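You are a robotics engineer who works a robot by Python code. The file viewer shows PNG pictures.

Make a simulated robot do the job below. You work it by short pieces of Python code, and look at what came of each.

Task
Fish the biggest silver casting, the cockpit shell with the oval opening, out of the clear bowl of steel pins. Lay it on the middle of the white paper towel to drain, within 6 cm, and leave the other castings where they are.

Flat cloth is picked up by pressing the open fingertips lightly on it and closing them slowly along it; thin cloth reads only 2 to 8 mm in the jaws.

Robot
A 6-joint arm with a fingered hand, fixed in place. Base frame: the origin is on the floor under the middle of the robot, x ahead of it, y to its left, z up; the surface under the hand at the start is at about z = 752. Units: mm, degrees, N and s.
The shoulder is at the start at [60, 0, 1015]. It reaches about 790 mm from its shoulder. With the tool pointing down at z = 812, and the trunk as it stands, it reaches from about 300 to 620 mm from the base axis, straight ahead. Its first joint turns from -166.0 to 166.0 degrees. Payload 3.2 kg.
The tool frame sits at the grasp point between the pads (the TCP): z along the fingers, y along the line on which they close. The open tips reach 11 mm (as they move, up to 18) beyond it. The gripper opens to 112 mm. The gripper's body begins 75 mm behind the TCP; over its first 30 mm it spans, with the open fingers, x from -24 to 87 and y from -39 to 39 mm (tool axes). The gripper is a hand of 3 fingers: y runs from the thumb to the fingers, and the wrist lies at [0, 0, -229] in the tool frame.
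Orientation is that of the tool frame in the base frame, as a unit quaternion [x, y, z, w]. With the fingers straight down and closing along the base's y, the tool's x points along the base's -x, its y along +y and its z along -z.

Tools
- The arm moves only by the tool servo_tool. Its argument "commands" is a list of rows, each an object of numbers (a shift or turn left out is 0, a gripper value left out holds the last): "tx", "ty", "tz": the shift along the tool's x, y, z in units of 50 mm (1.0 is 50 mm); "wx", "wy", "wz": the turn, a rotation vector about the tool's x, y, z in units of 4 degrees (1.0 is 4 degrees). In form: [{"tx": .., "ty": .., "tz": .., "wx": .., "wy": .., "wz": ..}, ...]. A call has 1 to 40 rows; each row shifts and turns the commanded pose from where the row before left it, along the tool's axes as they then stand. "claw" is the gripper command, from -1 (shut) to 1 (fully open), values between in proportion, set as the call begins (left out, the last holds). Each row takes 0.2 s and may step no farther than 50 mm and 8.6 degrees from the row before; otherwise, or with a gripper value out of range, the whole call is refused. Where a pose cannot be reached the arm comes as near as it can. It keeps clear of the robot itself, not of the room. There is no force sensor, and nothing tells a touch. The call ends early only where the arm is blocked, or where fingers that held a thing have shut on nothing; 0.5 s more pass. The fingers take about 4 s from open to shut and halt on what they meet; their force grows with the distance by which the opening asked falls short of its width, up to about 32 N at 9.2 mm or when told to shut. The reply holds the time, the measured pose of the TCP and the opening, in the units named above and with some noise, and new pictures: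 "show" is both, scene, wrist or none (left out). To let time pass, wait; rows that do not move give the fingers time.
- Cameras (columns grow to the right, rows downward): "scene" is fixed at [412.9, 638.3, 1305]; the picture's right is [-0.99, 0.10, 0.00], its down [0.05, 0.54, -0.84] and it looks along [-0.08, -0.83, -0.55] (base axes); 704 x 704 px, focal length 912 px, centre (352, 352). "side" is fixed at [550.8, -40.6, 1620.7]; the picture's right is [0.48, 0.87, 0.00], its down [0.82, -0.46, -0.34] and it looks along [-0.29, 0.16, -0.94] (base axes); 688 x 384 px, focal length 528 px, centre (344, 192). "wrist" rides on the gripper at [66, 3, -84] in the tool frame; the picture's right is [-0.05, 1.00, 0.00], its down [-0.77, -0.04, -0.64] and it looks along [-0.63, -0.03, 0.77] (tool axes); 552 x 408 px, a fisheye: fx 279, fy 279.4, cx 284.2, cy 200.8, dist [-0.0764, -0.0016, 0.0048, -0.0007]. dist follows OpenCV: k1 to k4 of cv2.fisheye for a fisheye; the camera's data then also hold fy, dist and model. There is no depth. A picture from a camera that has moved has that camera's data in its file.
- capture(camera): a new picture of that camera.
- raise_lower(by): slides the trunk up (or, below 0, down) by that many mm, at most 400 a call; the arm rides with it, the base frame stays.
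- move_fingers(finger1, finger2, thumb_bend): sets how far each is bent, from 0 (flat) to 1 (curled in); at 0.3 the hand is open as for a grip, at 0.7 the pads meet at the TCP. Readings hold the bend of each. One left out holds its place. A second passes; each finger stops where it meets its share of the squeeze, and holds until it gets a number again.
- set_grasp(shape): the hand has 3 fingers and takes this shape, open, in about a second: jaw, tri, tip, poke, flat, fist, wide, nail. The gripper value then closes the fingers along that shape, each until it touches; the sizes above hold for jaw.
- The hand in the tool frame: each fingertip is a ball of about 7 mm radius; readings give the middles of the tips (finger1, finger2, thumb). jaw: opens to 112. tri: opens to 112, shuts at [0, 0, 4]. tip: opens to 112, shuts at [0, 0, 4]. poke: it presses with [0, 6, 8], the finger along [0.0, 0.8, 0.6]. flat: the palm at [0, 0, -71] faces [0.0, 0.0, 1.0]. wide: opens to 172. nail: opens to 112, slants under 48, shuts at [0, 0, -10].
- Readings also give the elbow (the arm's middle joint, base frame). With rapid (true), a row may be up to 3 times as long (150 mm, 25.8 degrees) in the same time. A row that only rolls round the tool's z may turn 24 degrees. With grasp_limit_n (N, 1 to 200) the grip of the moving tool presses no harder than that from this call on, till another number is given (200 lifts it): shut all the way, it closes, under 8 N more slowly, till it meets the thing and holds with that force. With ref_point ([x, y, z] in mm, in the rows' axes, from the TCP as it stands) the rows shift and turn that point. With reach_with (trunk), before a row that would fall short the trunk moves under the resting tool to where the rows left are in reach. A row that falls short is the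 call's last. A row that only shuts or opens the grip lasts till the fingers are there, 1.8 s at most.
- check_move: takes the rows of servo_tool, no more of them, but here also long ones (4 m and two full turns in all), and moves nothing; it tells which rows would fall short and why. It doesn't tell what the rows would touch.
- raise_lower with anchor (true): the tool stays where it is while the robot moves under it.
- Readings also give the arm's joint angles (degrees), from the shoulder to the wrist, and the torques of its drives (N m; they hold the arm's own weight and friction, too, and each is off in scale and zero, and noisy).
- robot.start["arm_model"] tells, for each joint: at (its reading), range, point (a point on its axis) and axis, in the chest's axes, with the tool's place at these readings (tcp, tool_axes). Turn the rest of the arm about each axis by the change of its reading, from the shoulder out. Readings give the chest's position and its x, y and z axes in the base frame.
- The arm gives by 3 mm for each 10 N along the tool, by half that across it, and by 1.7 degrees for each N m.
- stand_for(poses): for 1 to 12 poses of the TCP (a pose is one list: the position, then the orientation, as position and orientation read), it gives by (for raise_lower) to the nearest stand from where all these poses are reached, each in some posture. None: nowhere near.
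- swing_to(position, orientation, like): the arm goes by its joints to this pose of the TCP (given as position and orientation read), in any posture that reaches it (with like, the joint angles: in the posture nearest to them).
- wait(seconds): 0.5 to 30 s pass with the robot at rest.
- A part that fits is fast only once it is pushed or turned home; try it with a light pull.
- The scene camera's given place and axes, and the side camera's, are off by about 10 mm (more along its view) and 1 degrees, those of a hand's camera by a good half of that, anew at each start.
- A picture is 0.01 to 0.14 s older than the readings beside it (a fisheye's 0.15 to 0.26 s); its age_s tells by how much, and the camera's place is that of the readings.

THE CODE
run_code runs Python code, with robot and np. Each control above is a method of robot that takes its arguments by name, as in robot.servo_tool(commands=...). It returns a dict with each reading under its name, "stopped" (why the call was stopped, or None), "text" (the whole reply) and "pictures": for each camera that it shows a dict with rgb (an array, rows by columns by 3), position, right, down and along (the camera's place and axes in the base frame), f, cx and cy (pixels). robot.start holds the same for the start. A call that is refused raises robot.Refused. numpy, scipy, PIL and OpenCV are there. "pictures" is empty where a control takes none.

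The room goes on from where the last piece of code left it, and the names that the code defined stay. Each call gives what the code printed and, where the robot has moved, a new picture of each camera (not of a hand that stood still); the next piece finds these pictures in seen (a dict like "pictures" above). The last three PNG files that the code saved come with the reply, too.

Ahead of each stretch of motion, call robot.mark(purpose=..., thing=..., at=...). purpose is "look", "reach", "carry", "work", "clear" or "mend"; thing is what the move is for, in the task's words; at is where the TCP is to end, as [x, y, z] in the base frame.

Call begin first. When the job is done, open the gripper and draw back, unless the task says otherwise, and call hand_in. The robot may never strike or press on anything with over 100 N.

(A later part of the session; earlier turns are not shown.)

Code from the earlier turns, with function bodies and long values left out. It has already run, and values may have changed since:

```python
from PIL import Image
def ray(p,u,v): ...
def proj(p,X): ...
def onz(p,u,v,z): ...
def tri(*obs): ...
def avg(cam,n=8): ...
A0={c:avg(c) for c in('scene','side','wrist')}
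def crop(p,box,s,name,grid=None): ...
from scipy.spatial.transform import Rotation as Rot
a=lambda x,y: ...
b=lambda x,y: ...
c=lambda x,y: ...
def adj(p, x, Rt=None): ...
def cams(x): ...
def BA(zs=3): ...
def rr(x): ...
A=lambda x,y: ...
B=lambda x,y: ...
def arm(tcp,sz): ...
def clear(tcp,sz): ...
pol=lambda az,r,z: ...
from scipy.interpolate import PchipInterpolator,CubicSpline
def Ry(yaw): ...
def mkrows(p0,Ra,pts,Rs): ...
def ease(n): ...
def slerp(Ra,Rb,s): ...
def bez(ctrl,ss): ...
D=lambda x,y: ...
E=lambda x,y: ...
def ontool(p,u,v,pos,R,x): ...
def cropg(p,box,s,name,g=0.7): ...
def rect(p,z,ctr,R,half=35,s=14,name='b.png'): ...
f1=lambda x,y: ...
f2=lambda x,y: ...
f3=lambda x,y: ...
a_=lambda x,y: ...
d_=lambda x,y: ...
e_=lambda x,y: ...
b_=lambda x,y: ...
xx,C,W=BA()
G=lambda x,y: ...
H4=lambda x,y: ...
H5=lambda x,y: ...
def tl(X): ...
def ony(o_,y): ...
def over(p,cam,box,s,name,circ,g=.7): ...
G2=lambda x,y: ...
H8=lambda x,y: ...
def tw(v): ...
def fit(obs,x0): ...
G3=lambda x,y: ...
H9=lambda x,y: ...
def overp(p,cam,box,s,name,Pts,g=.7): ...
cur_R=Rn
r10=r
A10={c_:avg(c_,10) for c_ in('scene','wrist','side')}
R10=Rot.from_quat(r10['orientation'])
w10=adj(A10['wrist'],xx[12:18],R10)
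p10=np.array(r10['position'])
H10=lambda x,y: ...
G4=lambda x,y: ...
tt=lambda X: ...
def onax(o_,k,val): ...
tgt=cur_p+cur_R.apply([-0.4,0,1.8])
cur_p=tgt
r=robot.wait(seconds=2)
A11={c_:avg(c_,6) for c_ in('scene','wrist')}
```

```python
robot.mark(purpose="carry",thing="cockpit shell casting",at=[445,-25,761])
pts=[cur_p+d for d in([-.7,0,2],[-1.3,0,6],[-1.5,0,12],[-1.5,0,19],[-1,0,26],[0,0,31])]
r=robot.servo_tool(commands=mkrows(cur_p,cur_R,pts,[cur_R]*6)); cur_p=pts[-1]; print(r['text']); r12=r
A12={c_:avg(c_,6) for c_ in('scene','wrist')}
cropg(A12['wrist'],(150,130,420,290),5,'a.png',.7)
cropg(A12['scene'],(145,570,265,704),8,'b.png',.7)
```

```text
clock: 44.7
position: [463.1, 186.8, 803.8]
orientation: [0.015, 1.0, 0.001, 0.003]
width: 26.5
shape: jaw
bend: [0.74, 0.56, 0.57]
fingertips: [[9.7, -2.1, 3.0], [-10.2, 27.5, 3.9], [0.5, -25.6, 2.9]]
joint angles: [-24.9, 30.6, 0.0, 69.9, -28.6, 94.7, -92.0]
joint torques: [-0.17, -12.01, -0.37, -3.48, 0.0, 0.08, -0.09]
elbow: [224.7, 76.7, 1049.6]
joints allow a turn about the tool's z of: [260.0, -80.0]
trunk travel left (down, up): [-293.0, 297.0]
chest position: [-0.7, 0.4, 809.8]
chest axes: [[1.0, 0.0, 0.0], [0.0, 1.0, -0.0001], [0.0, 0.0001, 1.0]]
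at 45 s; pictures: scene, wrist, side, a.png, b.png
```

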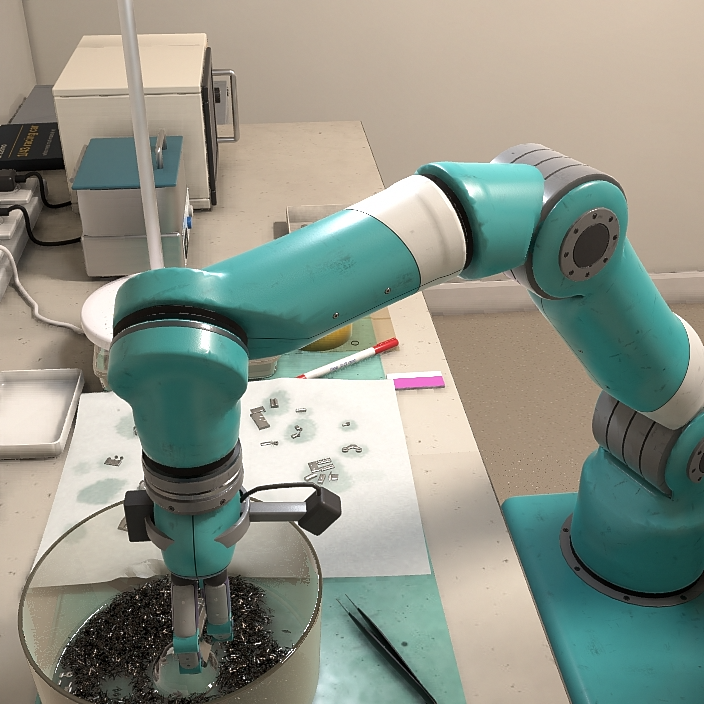

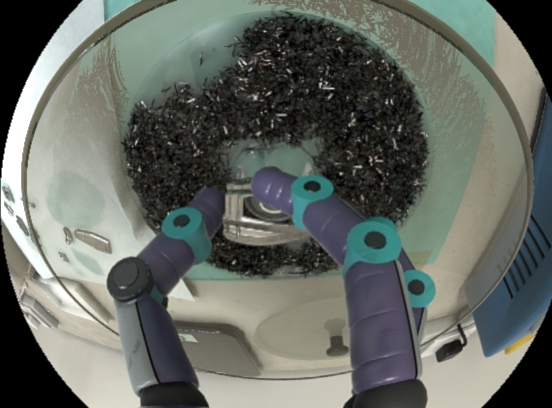

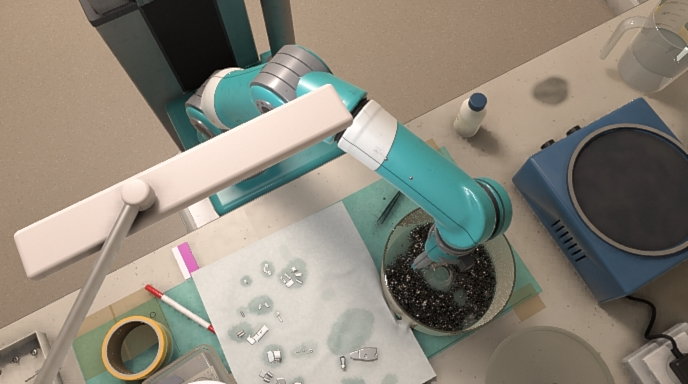

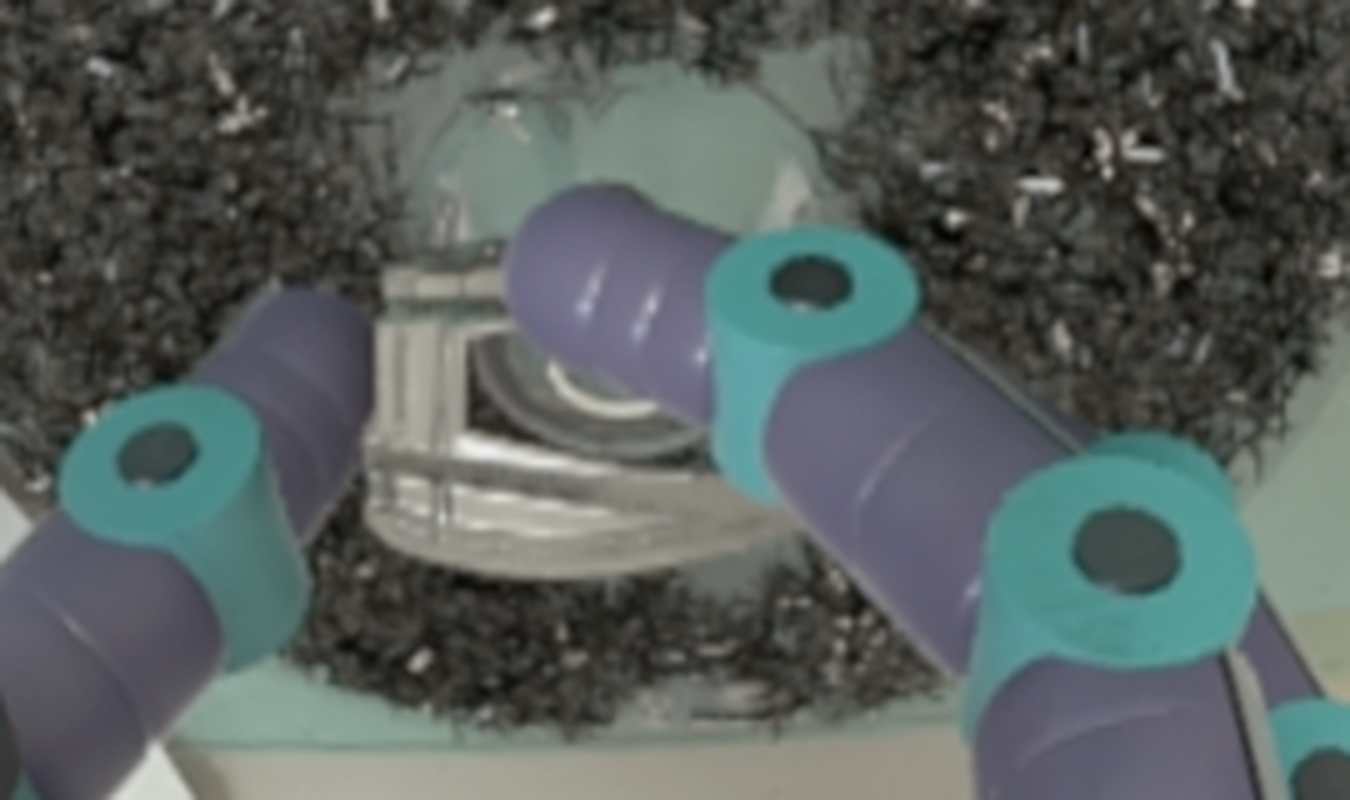

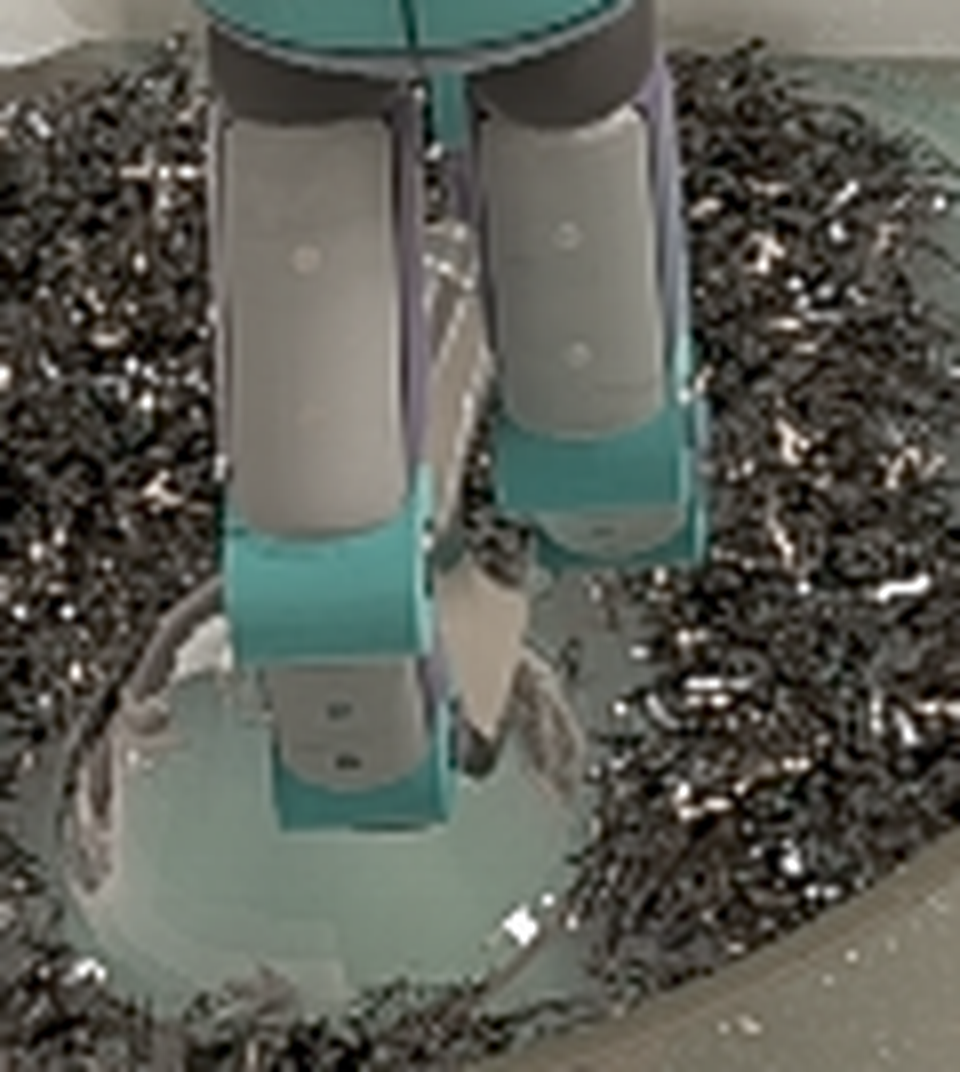

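```python
pm=np.array([-4.9,1.0,3.6]); ax=np.array([-10.7,53.1,0.3]);ax/=np.linalg.norm(ax); nt=np.array([.79,.16,-.59])
Rf=min([cur_R*Rot.from_rotvec(ax*np.radians(sg*37)) for sg in(1,-1)],key=lambda R:-R.apply(nt)[2]); print(Rf.apply(nt),Rf.apply([0,0,1]),Rf.apply(ax))
hover=np.array([445,-25,768.])-Rf.apply(pm); print(hover)
way=np.array([cur_p,[462,185,850],[461,165,880],[457,115,888],[451,55,884],[446,10,858],[442.5,-17,812],hover])
L=np.r_[0,np.cumsum(np.linalg.norm(np.diff(way,axis=0),axis=1))]; cs=PchipInterpolator(L/L[-1],way)
s=ease(24); pts=[cs(u) for u in s]
tf=np.clip((s-0.45)/0.55,0,1); tf=tf**1.5
Rs=[slerp(cur_R,Rf,u) for u in tf]
for p,R,t in zip(pts,Rs,tf):
    w=p+R.apply([0,0,-229]); print(p.round(),round(t*37),clear(w-[0,0,229],810)[0],round(np.linalg.norm(w-[60,0,810])),round(np.hypot(p[0]-485,p[1]-183)))
rows=mkrows(cur_p,cur_R,pts,Rs); print(robot.check_move(commands=rows)['text'])
```

```text
[-0.28087303  0.0666705   0.95627684] [-0.58662009  0.13434406 -0.79864169] [ 0.22142443  0.97516181 -0.00553831]
[443.09037698 -26.55256932 773.64914758]
[461. 187. 806.] 0 [83, 127] 497 24
[462. 187. 811.] 0 [81, 126] 499 24
[462. 186. 820.] 0 [79, 123] 503 23
[462. 186. 830.] 0 [77, 120] 508 23
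[462. 185. 843.] 0 [73, 117] 514 23
[462. 183. 857.] 0 [69, 113] 521 23
[461. 174. 873.] 0 [62, 106] 526 25
[461. 161. 882.] 0 [55, 99] 526 33
[459. 142. 886.] 0 [49, 92] 522 48
[457. 121. 888.] 0 [44, 83] 516 68
[456. 100. 888.] 0 [41, 76] 510 88
[453.  78. 886.] 1 [41, 74] 507 109
[451.  58. 884.] 3 [43, 79] 508 130
[449.  38. 879.] 7 [46, 87] 511 149
[447.  20. 867.] 10 [53, 94] 512 167
[446.   7. 854.] 14 [64, 103] 515 181
[444.  -4. 840.] 18 [76, 115] 518 191
[443. -12. 824.] 22 [86, 129] 521 199
[443. -18. 811.] 26 [95, 138] 525 205
[443. -21. 798.] 30 [107, 149] 530 209
[443. -24. 788.] 33 [119, 160] 534 211
[443. -26. 780.] 35 [131, 170] 538 213
[443. -26. 775.] 36 [138, 178] 540 213
[443. -27. 774.] 37 [141, 180] 541 214
every row is in reach
fingertips at the last pose, as now bent (base frame): [[433.0, -28.0, 777.0], [451.0, 1.0, 768.0], [440.0, -52.0, 768.0]]
at 47 s; pictures: scene, wrist, side
```

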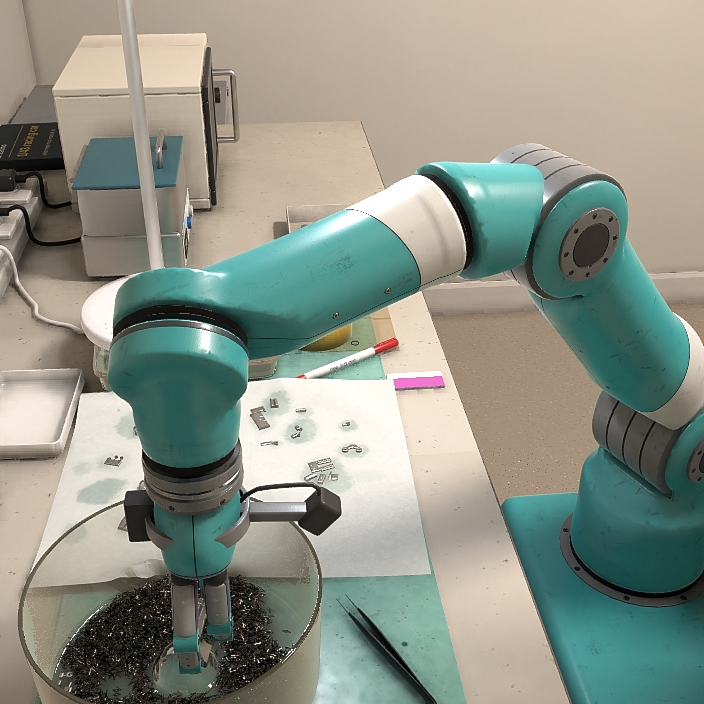

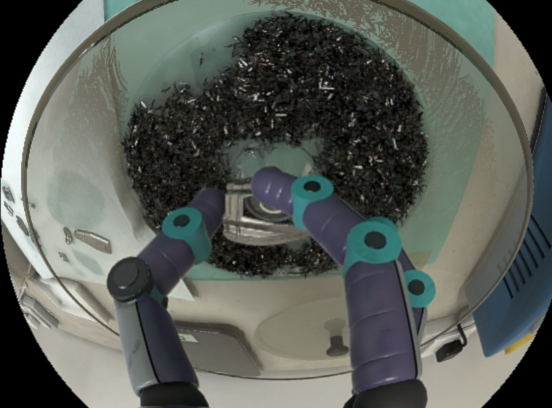

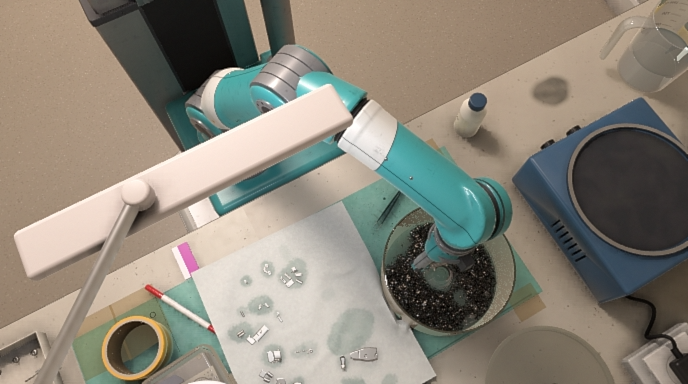

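```python
Rf=min([cur_R*Rot.from_rotvec(ax*np.radians(sg*31)) for sg in(1,-1)],key=lambda R:-R.apply(nt)[2])
hover=np.array([444,-25,769.])-Rf.apply(pm); way[-1]=hover
L=np.r_[0,np.cumsum(np.linalg.norm(np.diff(way,axis=0),axis=1))]; cs=PchipInterpolator(L/L[-1],way)
pts=[cs(u) for u in s]; Rs=[slerp(cur_R,Rf,u) for u in tf]
robot.mark(purpose="carry",thing="cockpit shell casting",at=(hover-[0,0,11]).round(1).tolist())
r=robot.servo_tool(commands=mkrows(cur_p,cur_R,pts,Rs)); cur_p=pts[-1];cur_R=Rf; print(r['text']); r13=r
A13={c_:avg(c_,6) for c_ in('scene','wrist','side')}
cropg(A13['wrist'],(100,60,420,300),4,'a.png',1)
cropg(A13['scene'],(170,400,310,520),8,'b.png',1)
cropg(A13['side'],(250,270,390,384),8,'c.png',1)
```

```text
clock: 52.3
position: [442.8, -27.6, 774.5]
orientation: [0.014, 0.964, 0.056, -0.258]
width: 26.5
shape: jaw
bend: [0.74, 0.56, 0.57]
fingertips: [[9.7, -2.1, 3.0], [-10.2, 27.5, 3.9], [0.5, -25.6, 2.9]]
joint angles: [6.2, 45.9, 0.0, 56.0, -49.7, 139.3, -147.7]
joint torques: [0.11, -14.3, -0.42, -3.27, 0.0, 0.27, -0.12]
elbow: [294.4, -25.7, 990.9]
joints allow a turn about the tool's z of: [320.0, -20.0]
trunk travel left (down, up): [-293.0, 297.0]
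chest position: [-0.6, 0.3, 809.8]
chest axes: [[1.0, 0.0, -0.0001], [0.0, 1.0, 0.0], [0.0001, 0.0, 1.0]]
at 52 s; pictures: scene, wrist, side, a.png, b.png, c.png
```

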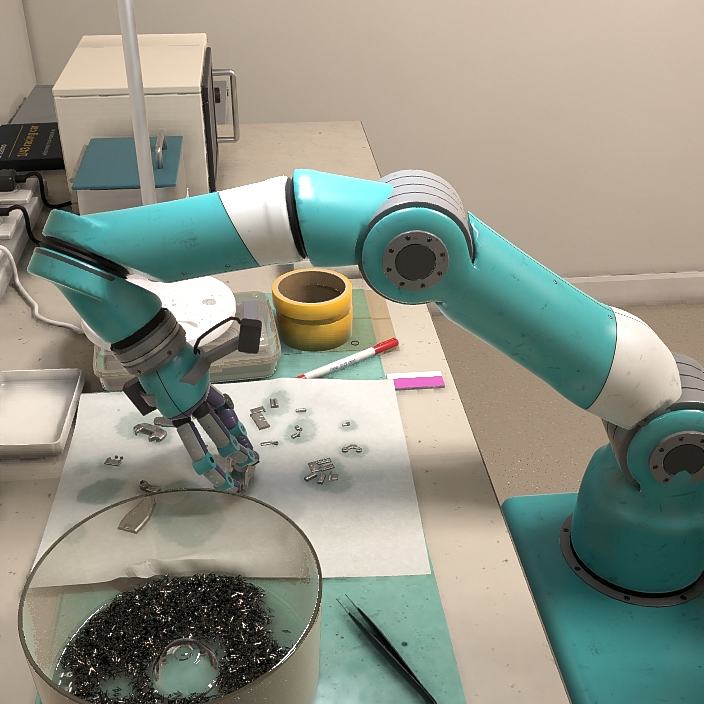

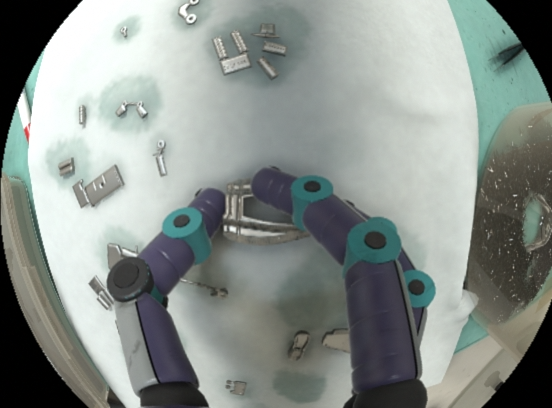

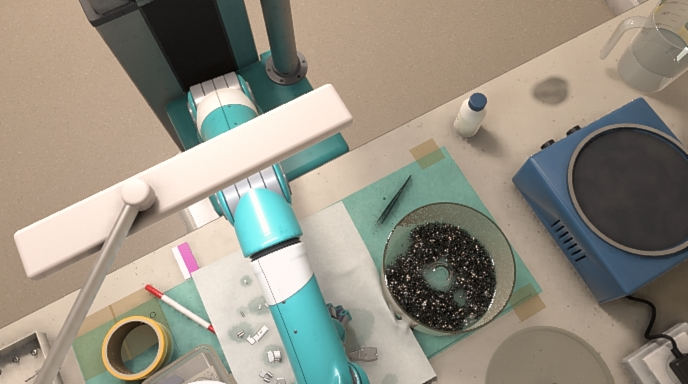

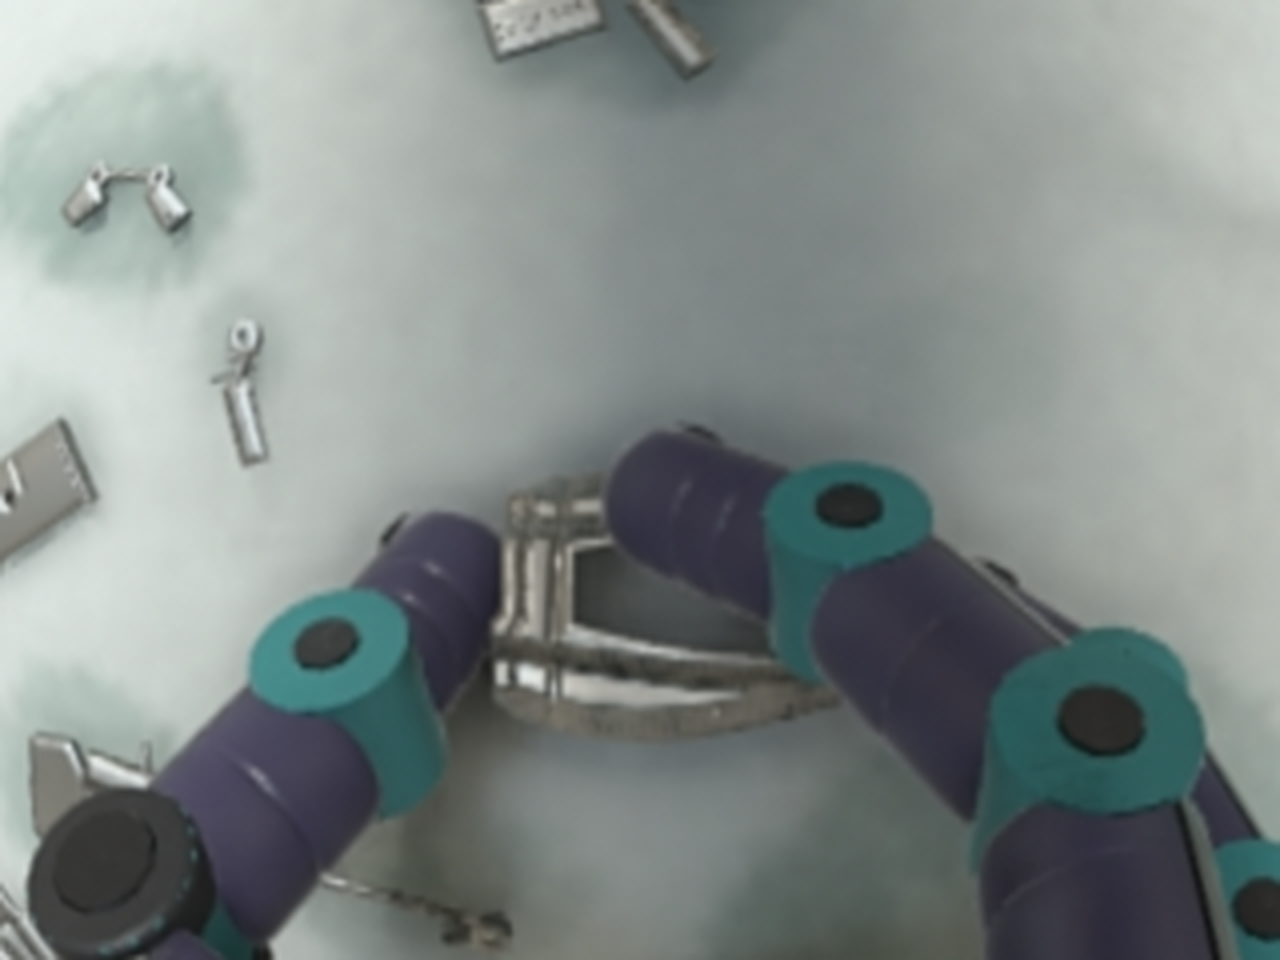

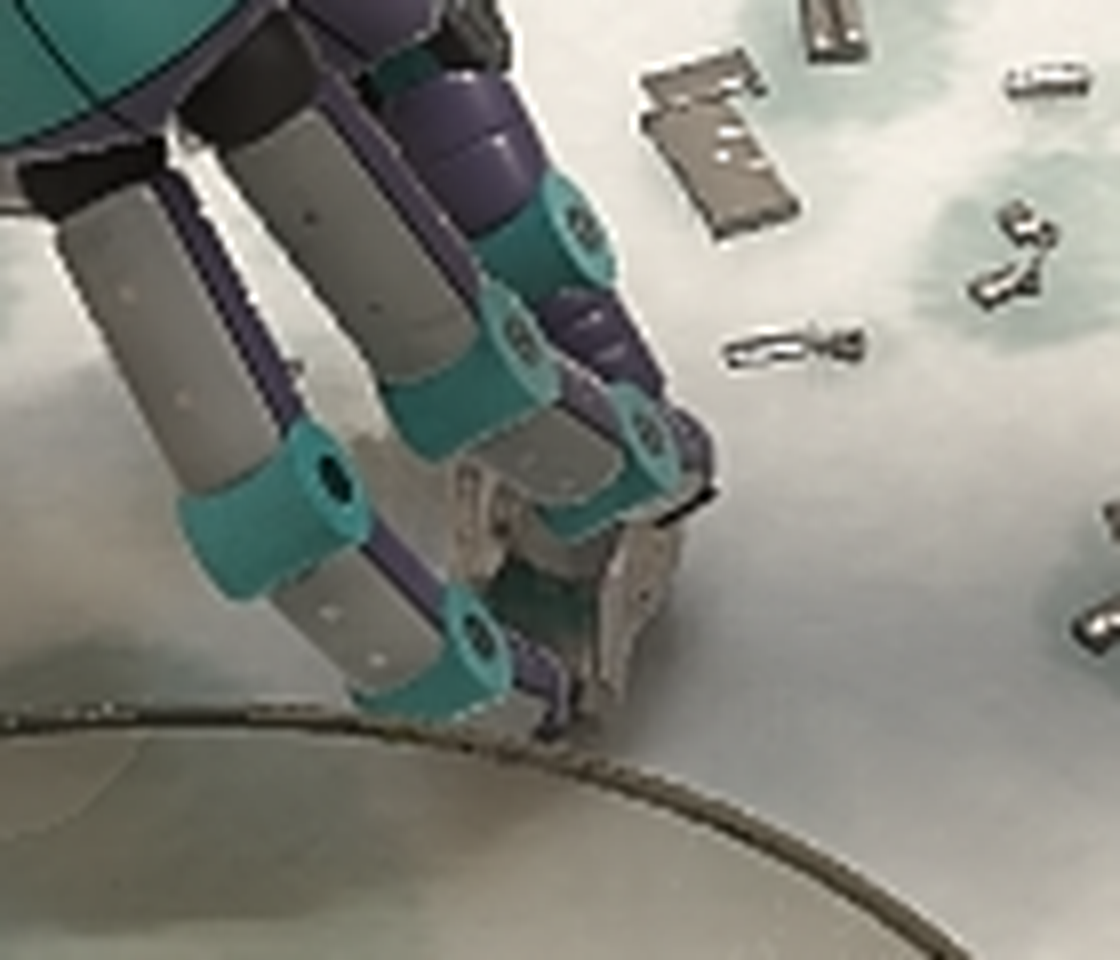

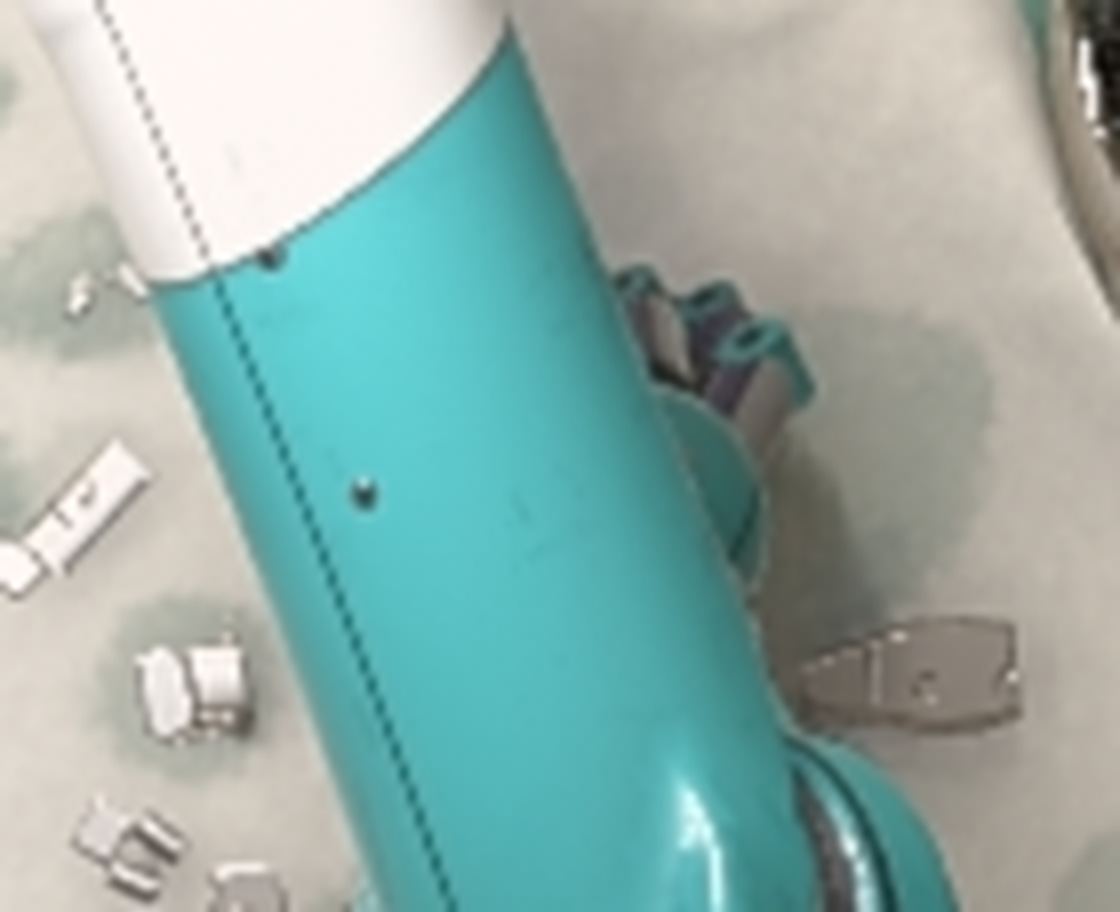

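```python
R13=Rot.from_quat(r13['orientation']); p13=np.array(r13['position']); w13=adj(A13['wrist'],xx[12:18],R13)
H13=lambda x,y:(w13,100+x/4,60+y/4); G5=lambda x,y:(C['sc'],170+x/8,400+y/8)
for nm,o in [('spring',[H13(245,335),G5(848,345)]),('spend',[H13(255,460),G5(728,355)]),('plate',[H13(97,497),G5(718,238)]),('plate2',[H13(63,420),G5(800,208)]),('f1cap',[H13(848,507),G5(647,433)]),('thcap',[H13(326,643),G5(585,225)]),('f1nail',[H13(690,425),G5(716,490)]),('ring',[H13(487,932),(C['sc'],586/3,340+358/3)])]:
    X,e=tri(*o);print(nm,X,e,R13.inv().apply(X-p13).round(1))
print(p13+R13.apply(r13['fingertips']))
```

```text
spring [408.8 -78.1 747.5] [0.8, 0.8] [ 16.1 -54.8  34.3]
spend [423.7 -79.1 746.2] [0.5, 0.5] [  2.5 -55.1  27.9]
plate [ 424.6 -103.8  745.3] [0.2, 0.2] [  1.3 -79.7  25.4]
plate2 [ 414.  -107.1  746.7] [0.4, 0.4] [ 11.2 -83.4  29. ]
f1cap [432.9 -15.3 786.5] [0.2, 0.2] [14.5 12.9 -4. ]
thcap [439.8 -61.5 781.1] [0.1, 0.1] [  6.  -33.2  -8.1]
f1nail [425.7 -26.6 768.3] [0.3, 0.3] [11.7 -0.6 13.9]
ring [486.5 -59.5 748.6] [0.7, 0.7] [-50.7 -31.9  -3.1]
[[ 4.32789961e+02 -2.93586226e+01  7.76550941e+02]
 [ 4.51239755e+02  1.85640397e-01  7.68822966e+02]
 [ 4.39495779e+02 -5.26958895e+01  7.69673153e+02]]
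at 52 s; pictures: none, as the robot has not moved
```

```python
tgt=cur_p+[0.5,0,-11]
robot.mark(purpose="carry",thing="cockpit shell casting",at=tgt.round(1).tolist())
pts=[cur_p+(tgt-cur_p)*u for u in ease(5)]
r=robot.servo_tool(commands=mkrows(cur_p,cur_R,pts,[cur_R]*5),show='wrist'); cur_p=tgt; print(r['position'],r['stopped'],r['fingertips'],r['joint torques'],tgt)
cropg(r['pictures']['wrist'],(100,60,420,300),4,'c.png',1)
robot.mark(purpose="clear",thing="cockpit shell casting",at=[470,-32,830])
r=robot.servo_tool(commands=[{}],claw=0.1); print(r['text'])
A14={c_:avg(c_,4) for c_ in('scene','wrist')}
cropg(A14['wrist'],(100,60,420,300),4,'a.png',1)
cropg(A14['scene'],(170,400,310,520),8,'b.png',1)
```

```text
[442.3, -27.6, 766.8] None [[9.7, -2.1, 3.0], [-9.9, 27.1, 4.3], [0.5, -25.6, 2.9]] [-0.2, -8.57, -0.47, -1.57, 0.37, -0.37, -0.17] [442.02351973 -26.42493312 763.45954312]
clock: 57.1
position: [442.2, -29.5, 766.3]
orientation: [0.018, 0.965, 0.046, -0.259]
width: 64.0
shape: jaw
bend: [0.48, 0.48, 0.47]
fingertips: [[9.8, 37.3, 5.0], [-9.9, 37.9, 4.0], [0.2, -43.8, 3.7]]
joint angles: [5.9, 46.2, 0.0, 57.0, -48.8, 136.8, -145.2]
joint torques: [-1.78, -8.39, -0.47, -1.71, 1.61, 0.4, -0.56]
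elbow: [295.4, -23.8, 990.0]
joints allow a turn about the tool's z of: [310.0, -20.0]
trunk travel left (down, up): [-293.0, 297.0]
chest position: [-1.3, 0.1, 809.9]
chest axes: [[1.0, -0.0002, 0.0009], [0.0002, 1.0, 0.0003], [-0.0009, -0.0003, 1.0]]
at 57 s; pictures: scene, wrist, side, c.png, a.png, b.png
```

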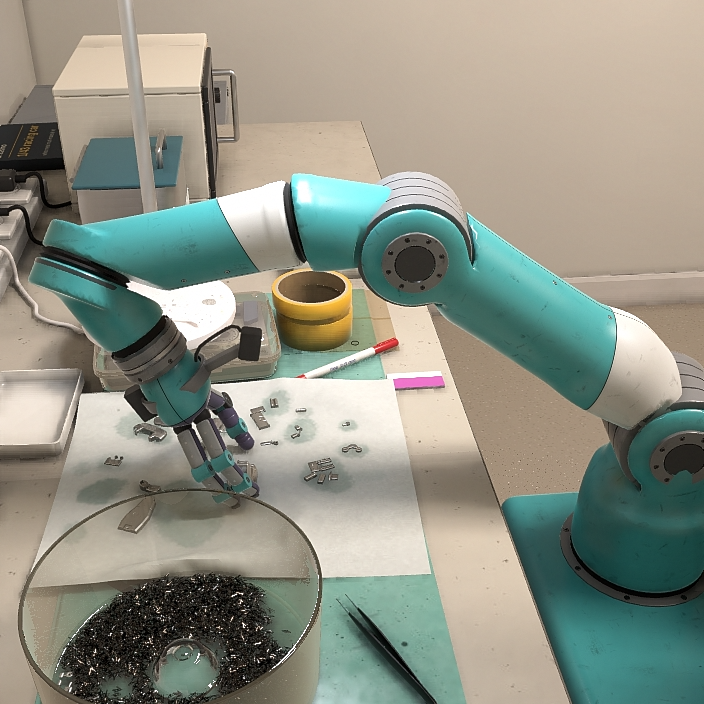

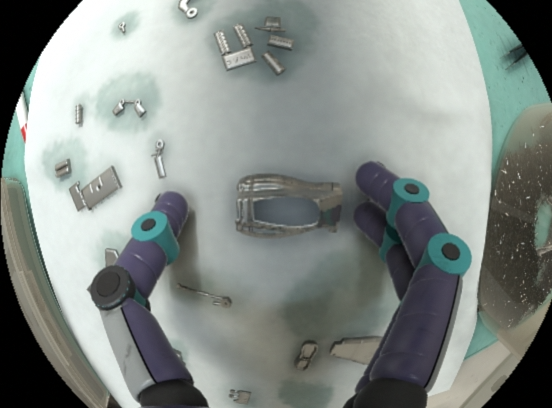

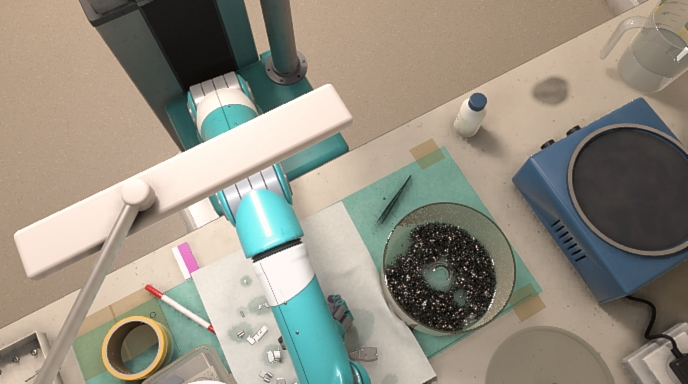

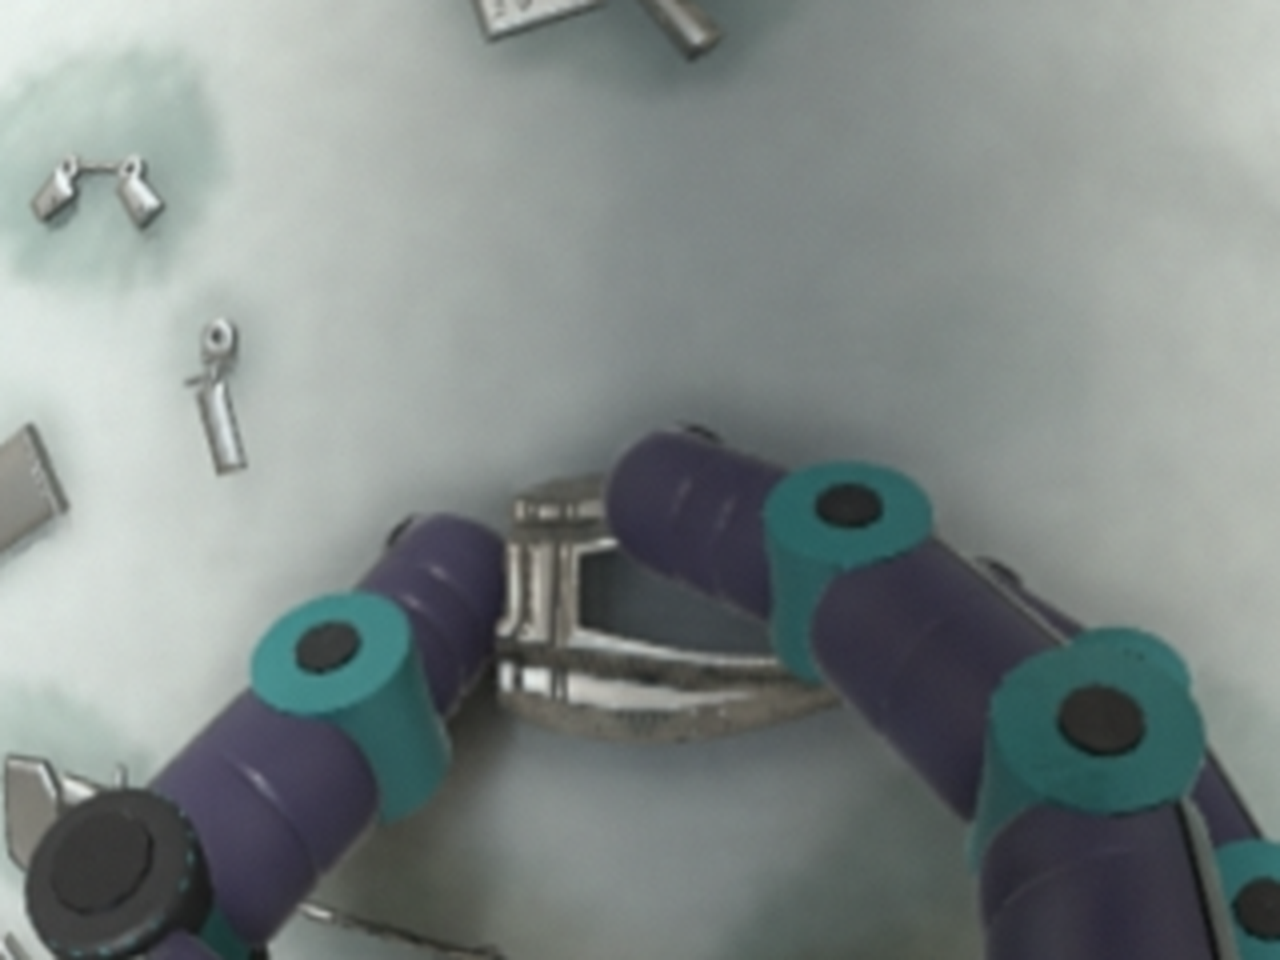

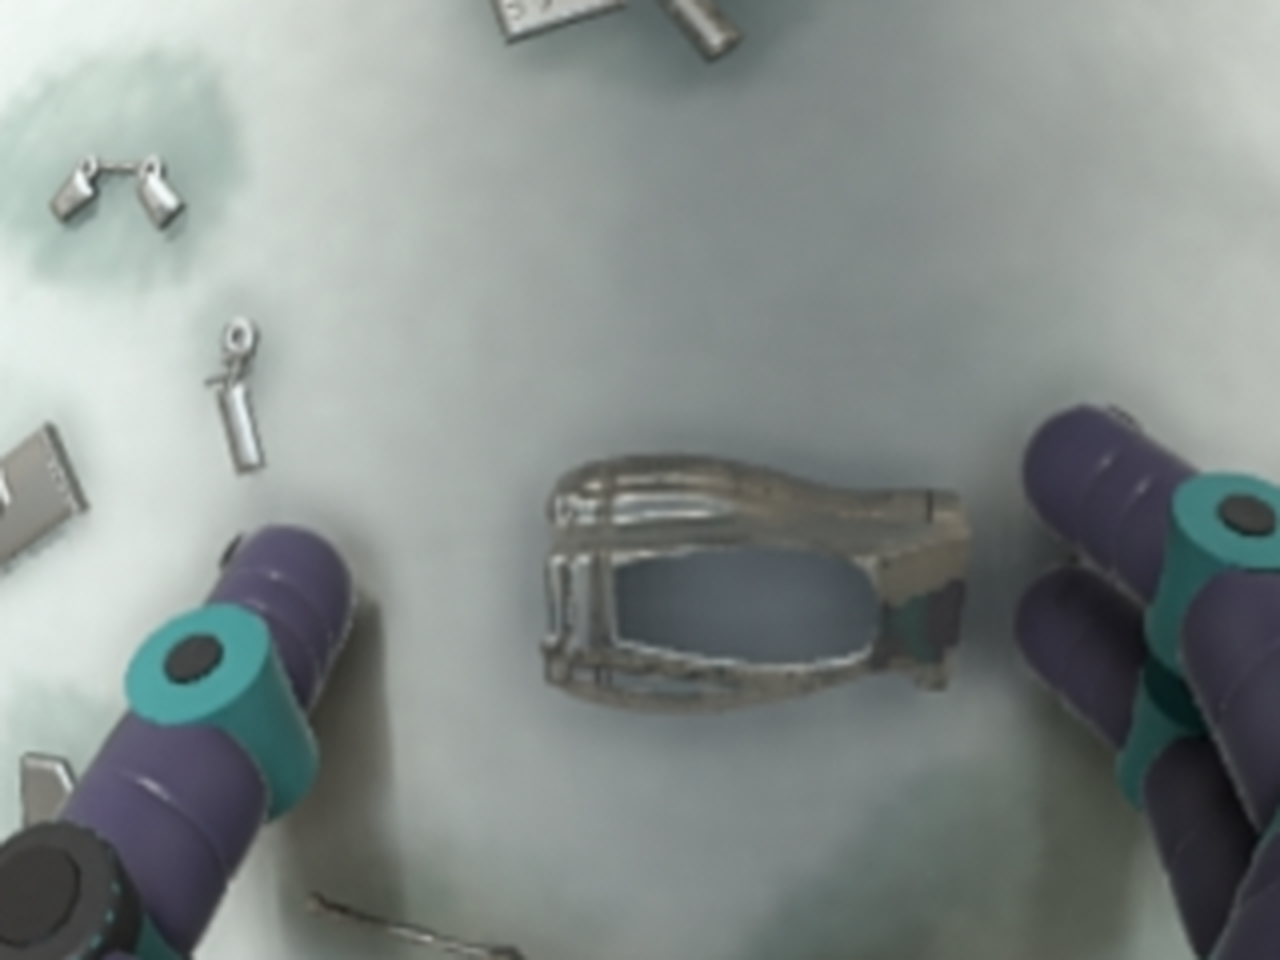

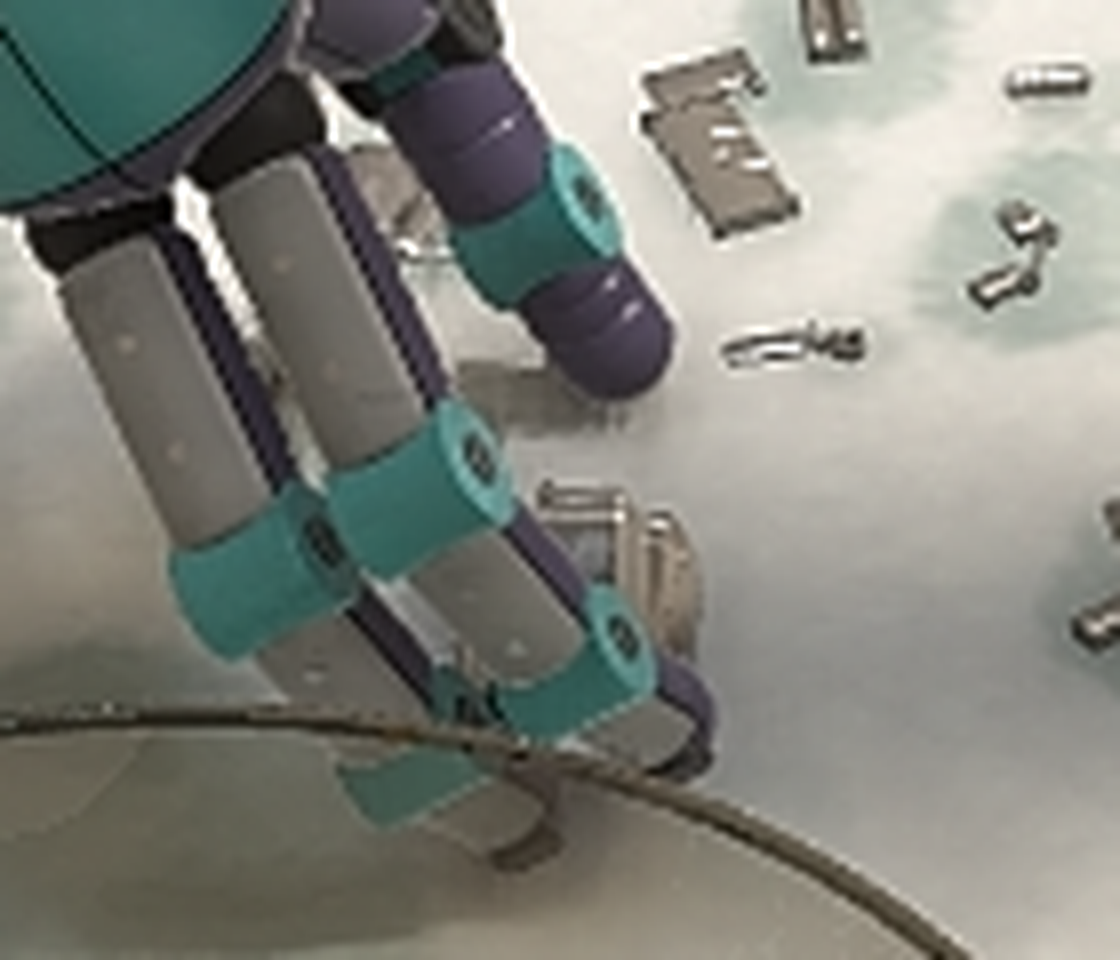

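```python
tgt=cur_p+[6,0,92]; Rn=slerp(cur_R,Ry(-1.4),0.6)
robot.mark(purpose="clear",thing="cockpit shell casting",at=tgt.round(1).tolist())
s=ease(9); pts=[cur_p+(tgt-cur_p)*u for u in s]; Rs=[slerp(cur_R,Rn,u) for u in s]
print(clear(tgt+Rn.apply([0,0,-229])-[0,0,229],810))
r=robot.servo_tool(commands=mkrows(cur_p,cur_R,pts,Rs)); cur_p=tgt;cur_R=Rn; print(r['text'])
A15={c_:avg(c_,6) for c_ in('scene','wrist','side')}
Image.fromarray(np.vstack([A0['scene']['rgb'][250:704,0:470],A15['scene']['rgb'][250:704,0:470]])).resize((940,1816),Image.LANCZOS).save('a.png')
cropg(A15['scene'],(170,400,310,520),8,'b.png',1)
```

```text
([61, 101], array([ 235.,  -15., 1050.]))
clock: 59.2
position: [448.0, -27.0, 855.5]
orientation: [0.016, 0.994, 0.026, -0.105]
width: 62.4
shape: jaw
bend: [0.48, 0.48, 0.47]
fingertips: [[9.8, 37.3, 5.0], [-9.9, 37.9, 4.0], [-0.6, -37.6, 3.8]]
joint angles: [5.2, 29.8, 0.0, 61.2, -42.7, 126.4, -137.9]
joint torques: [0.22, -12.19, -0.43, -3.04, 0.12, 0.08, -0.07]
elbow: [237.1, -20.7, 1051.4]
joints allow a turn about the tool's z of: [310.0, -30.0]
trunk travel left (down, up): [-293.0, 297.0]
chest position: [-0.8, 0.3, 809.8]
chest axes: [[1.0, -0.0001, 0.0001], [0.0001, 1.0, 0.0], [-0.0001, 0.0, 1.0]]
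at 59 s; pictures: scene, wrist, side, a.png, b.png
```

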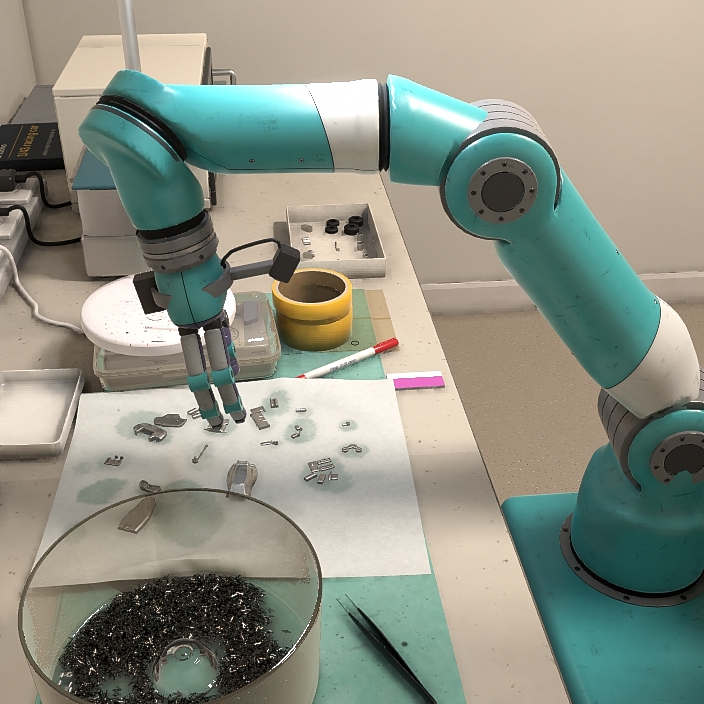

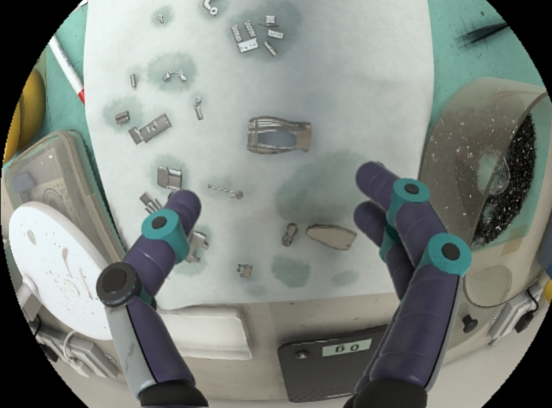

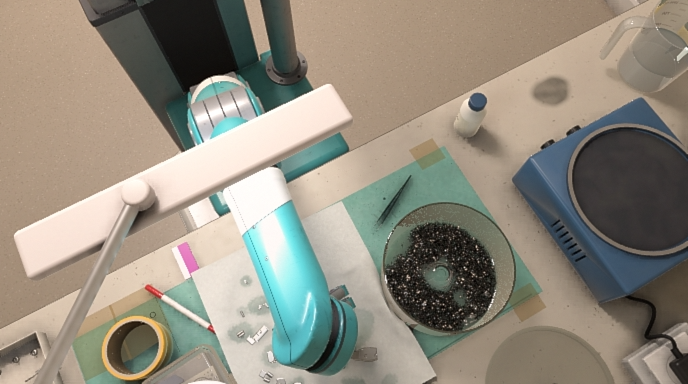

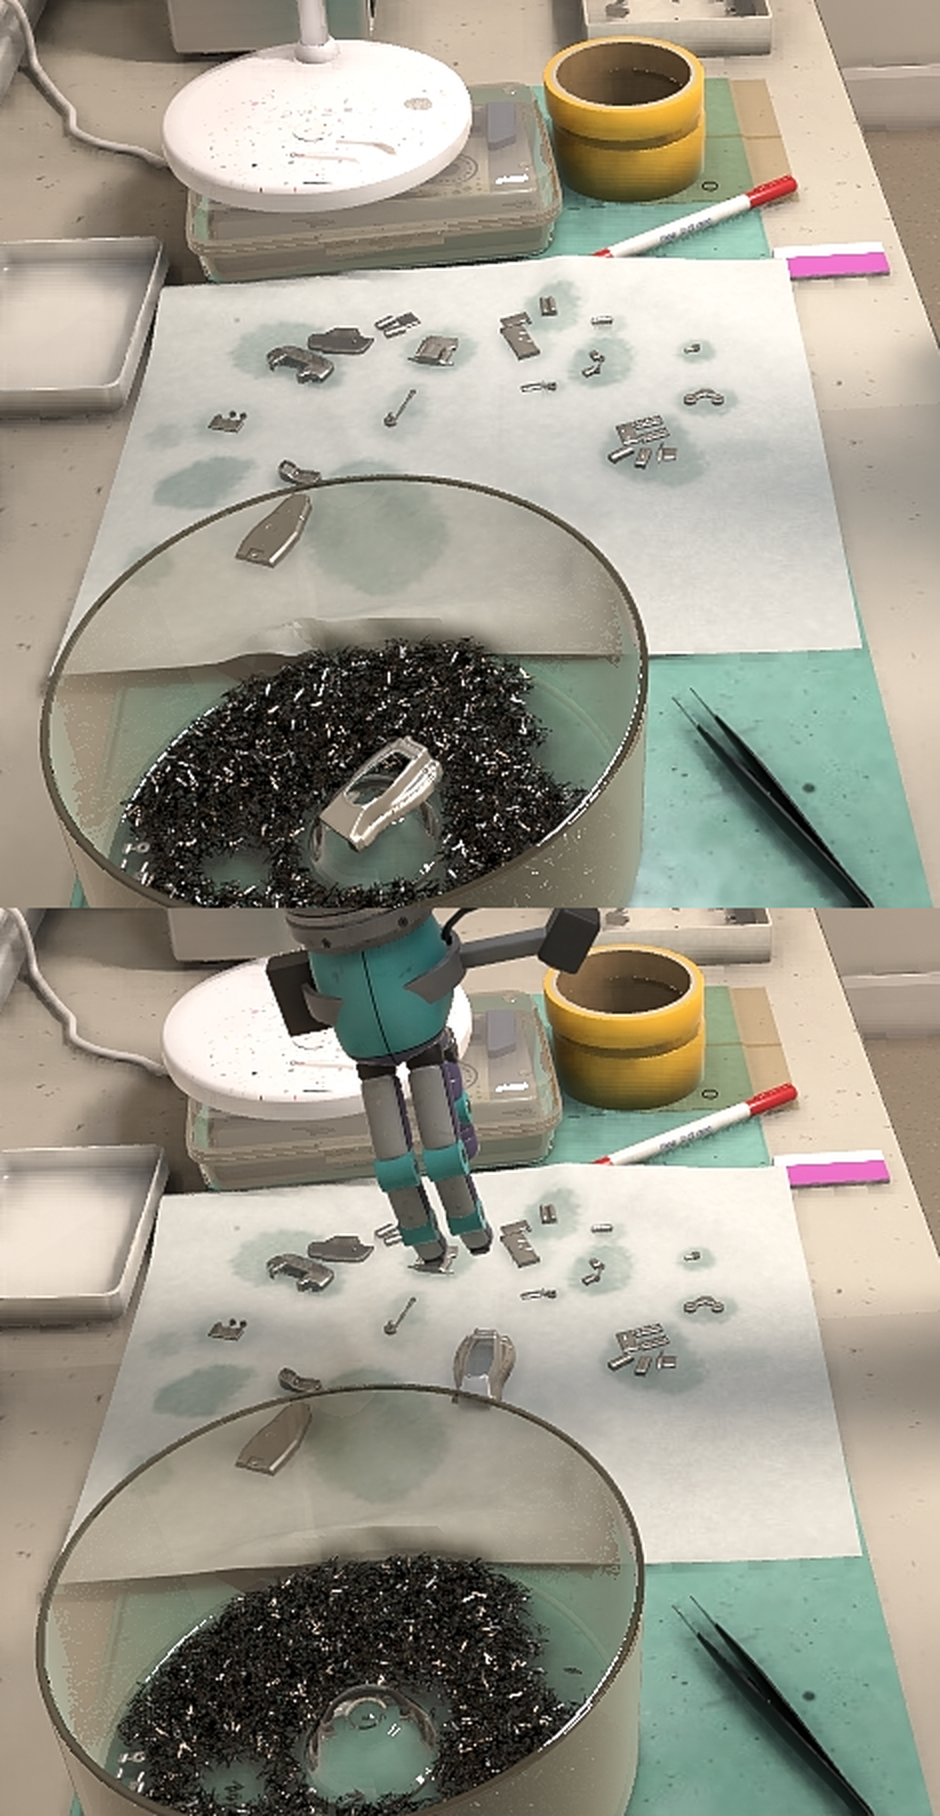

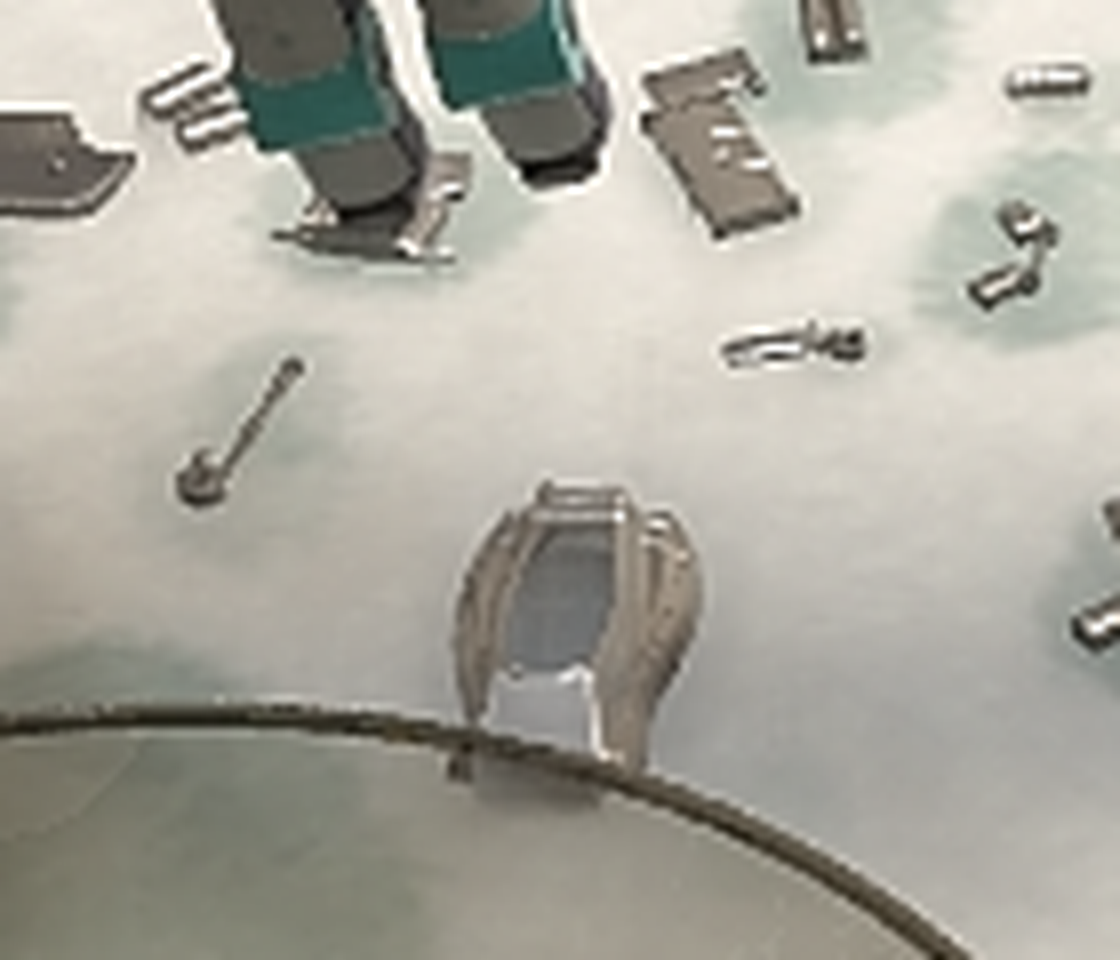

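```python
cn=[onz(C[o[0]],o[1],o[2],747) for o in(a(1293,702),a(1180,120),a(245,160),b(1105,983))]
mid=np.mean(cn,0); sh=onz(*G5(570,635),752); print(mid.round(1),sh.round(1),np.linalg.norm((mid-sh)[:2]).round(1))
```

```text
[448.8 -38.9 747. ] [443.7 -22.2 752. ] 17.4
at 59 s; pictures: none, as the robot has not moved
```

Request:
hand_in()

```text
Handed in.
```

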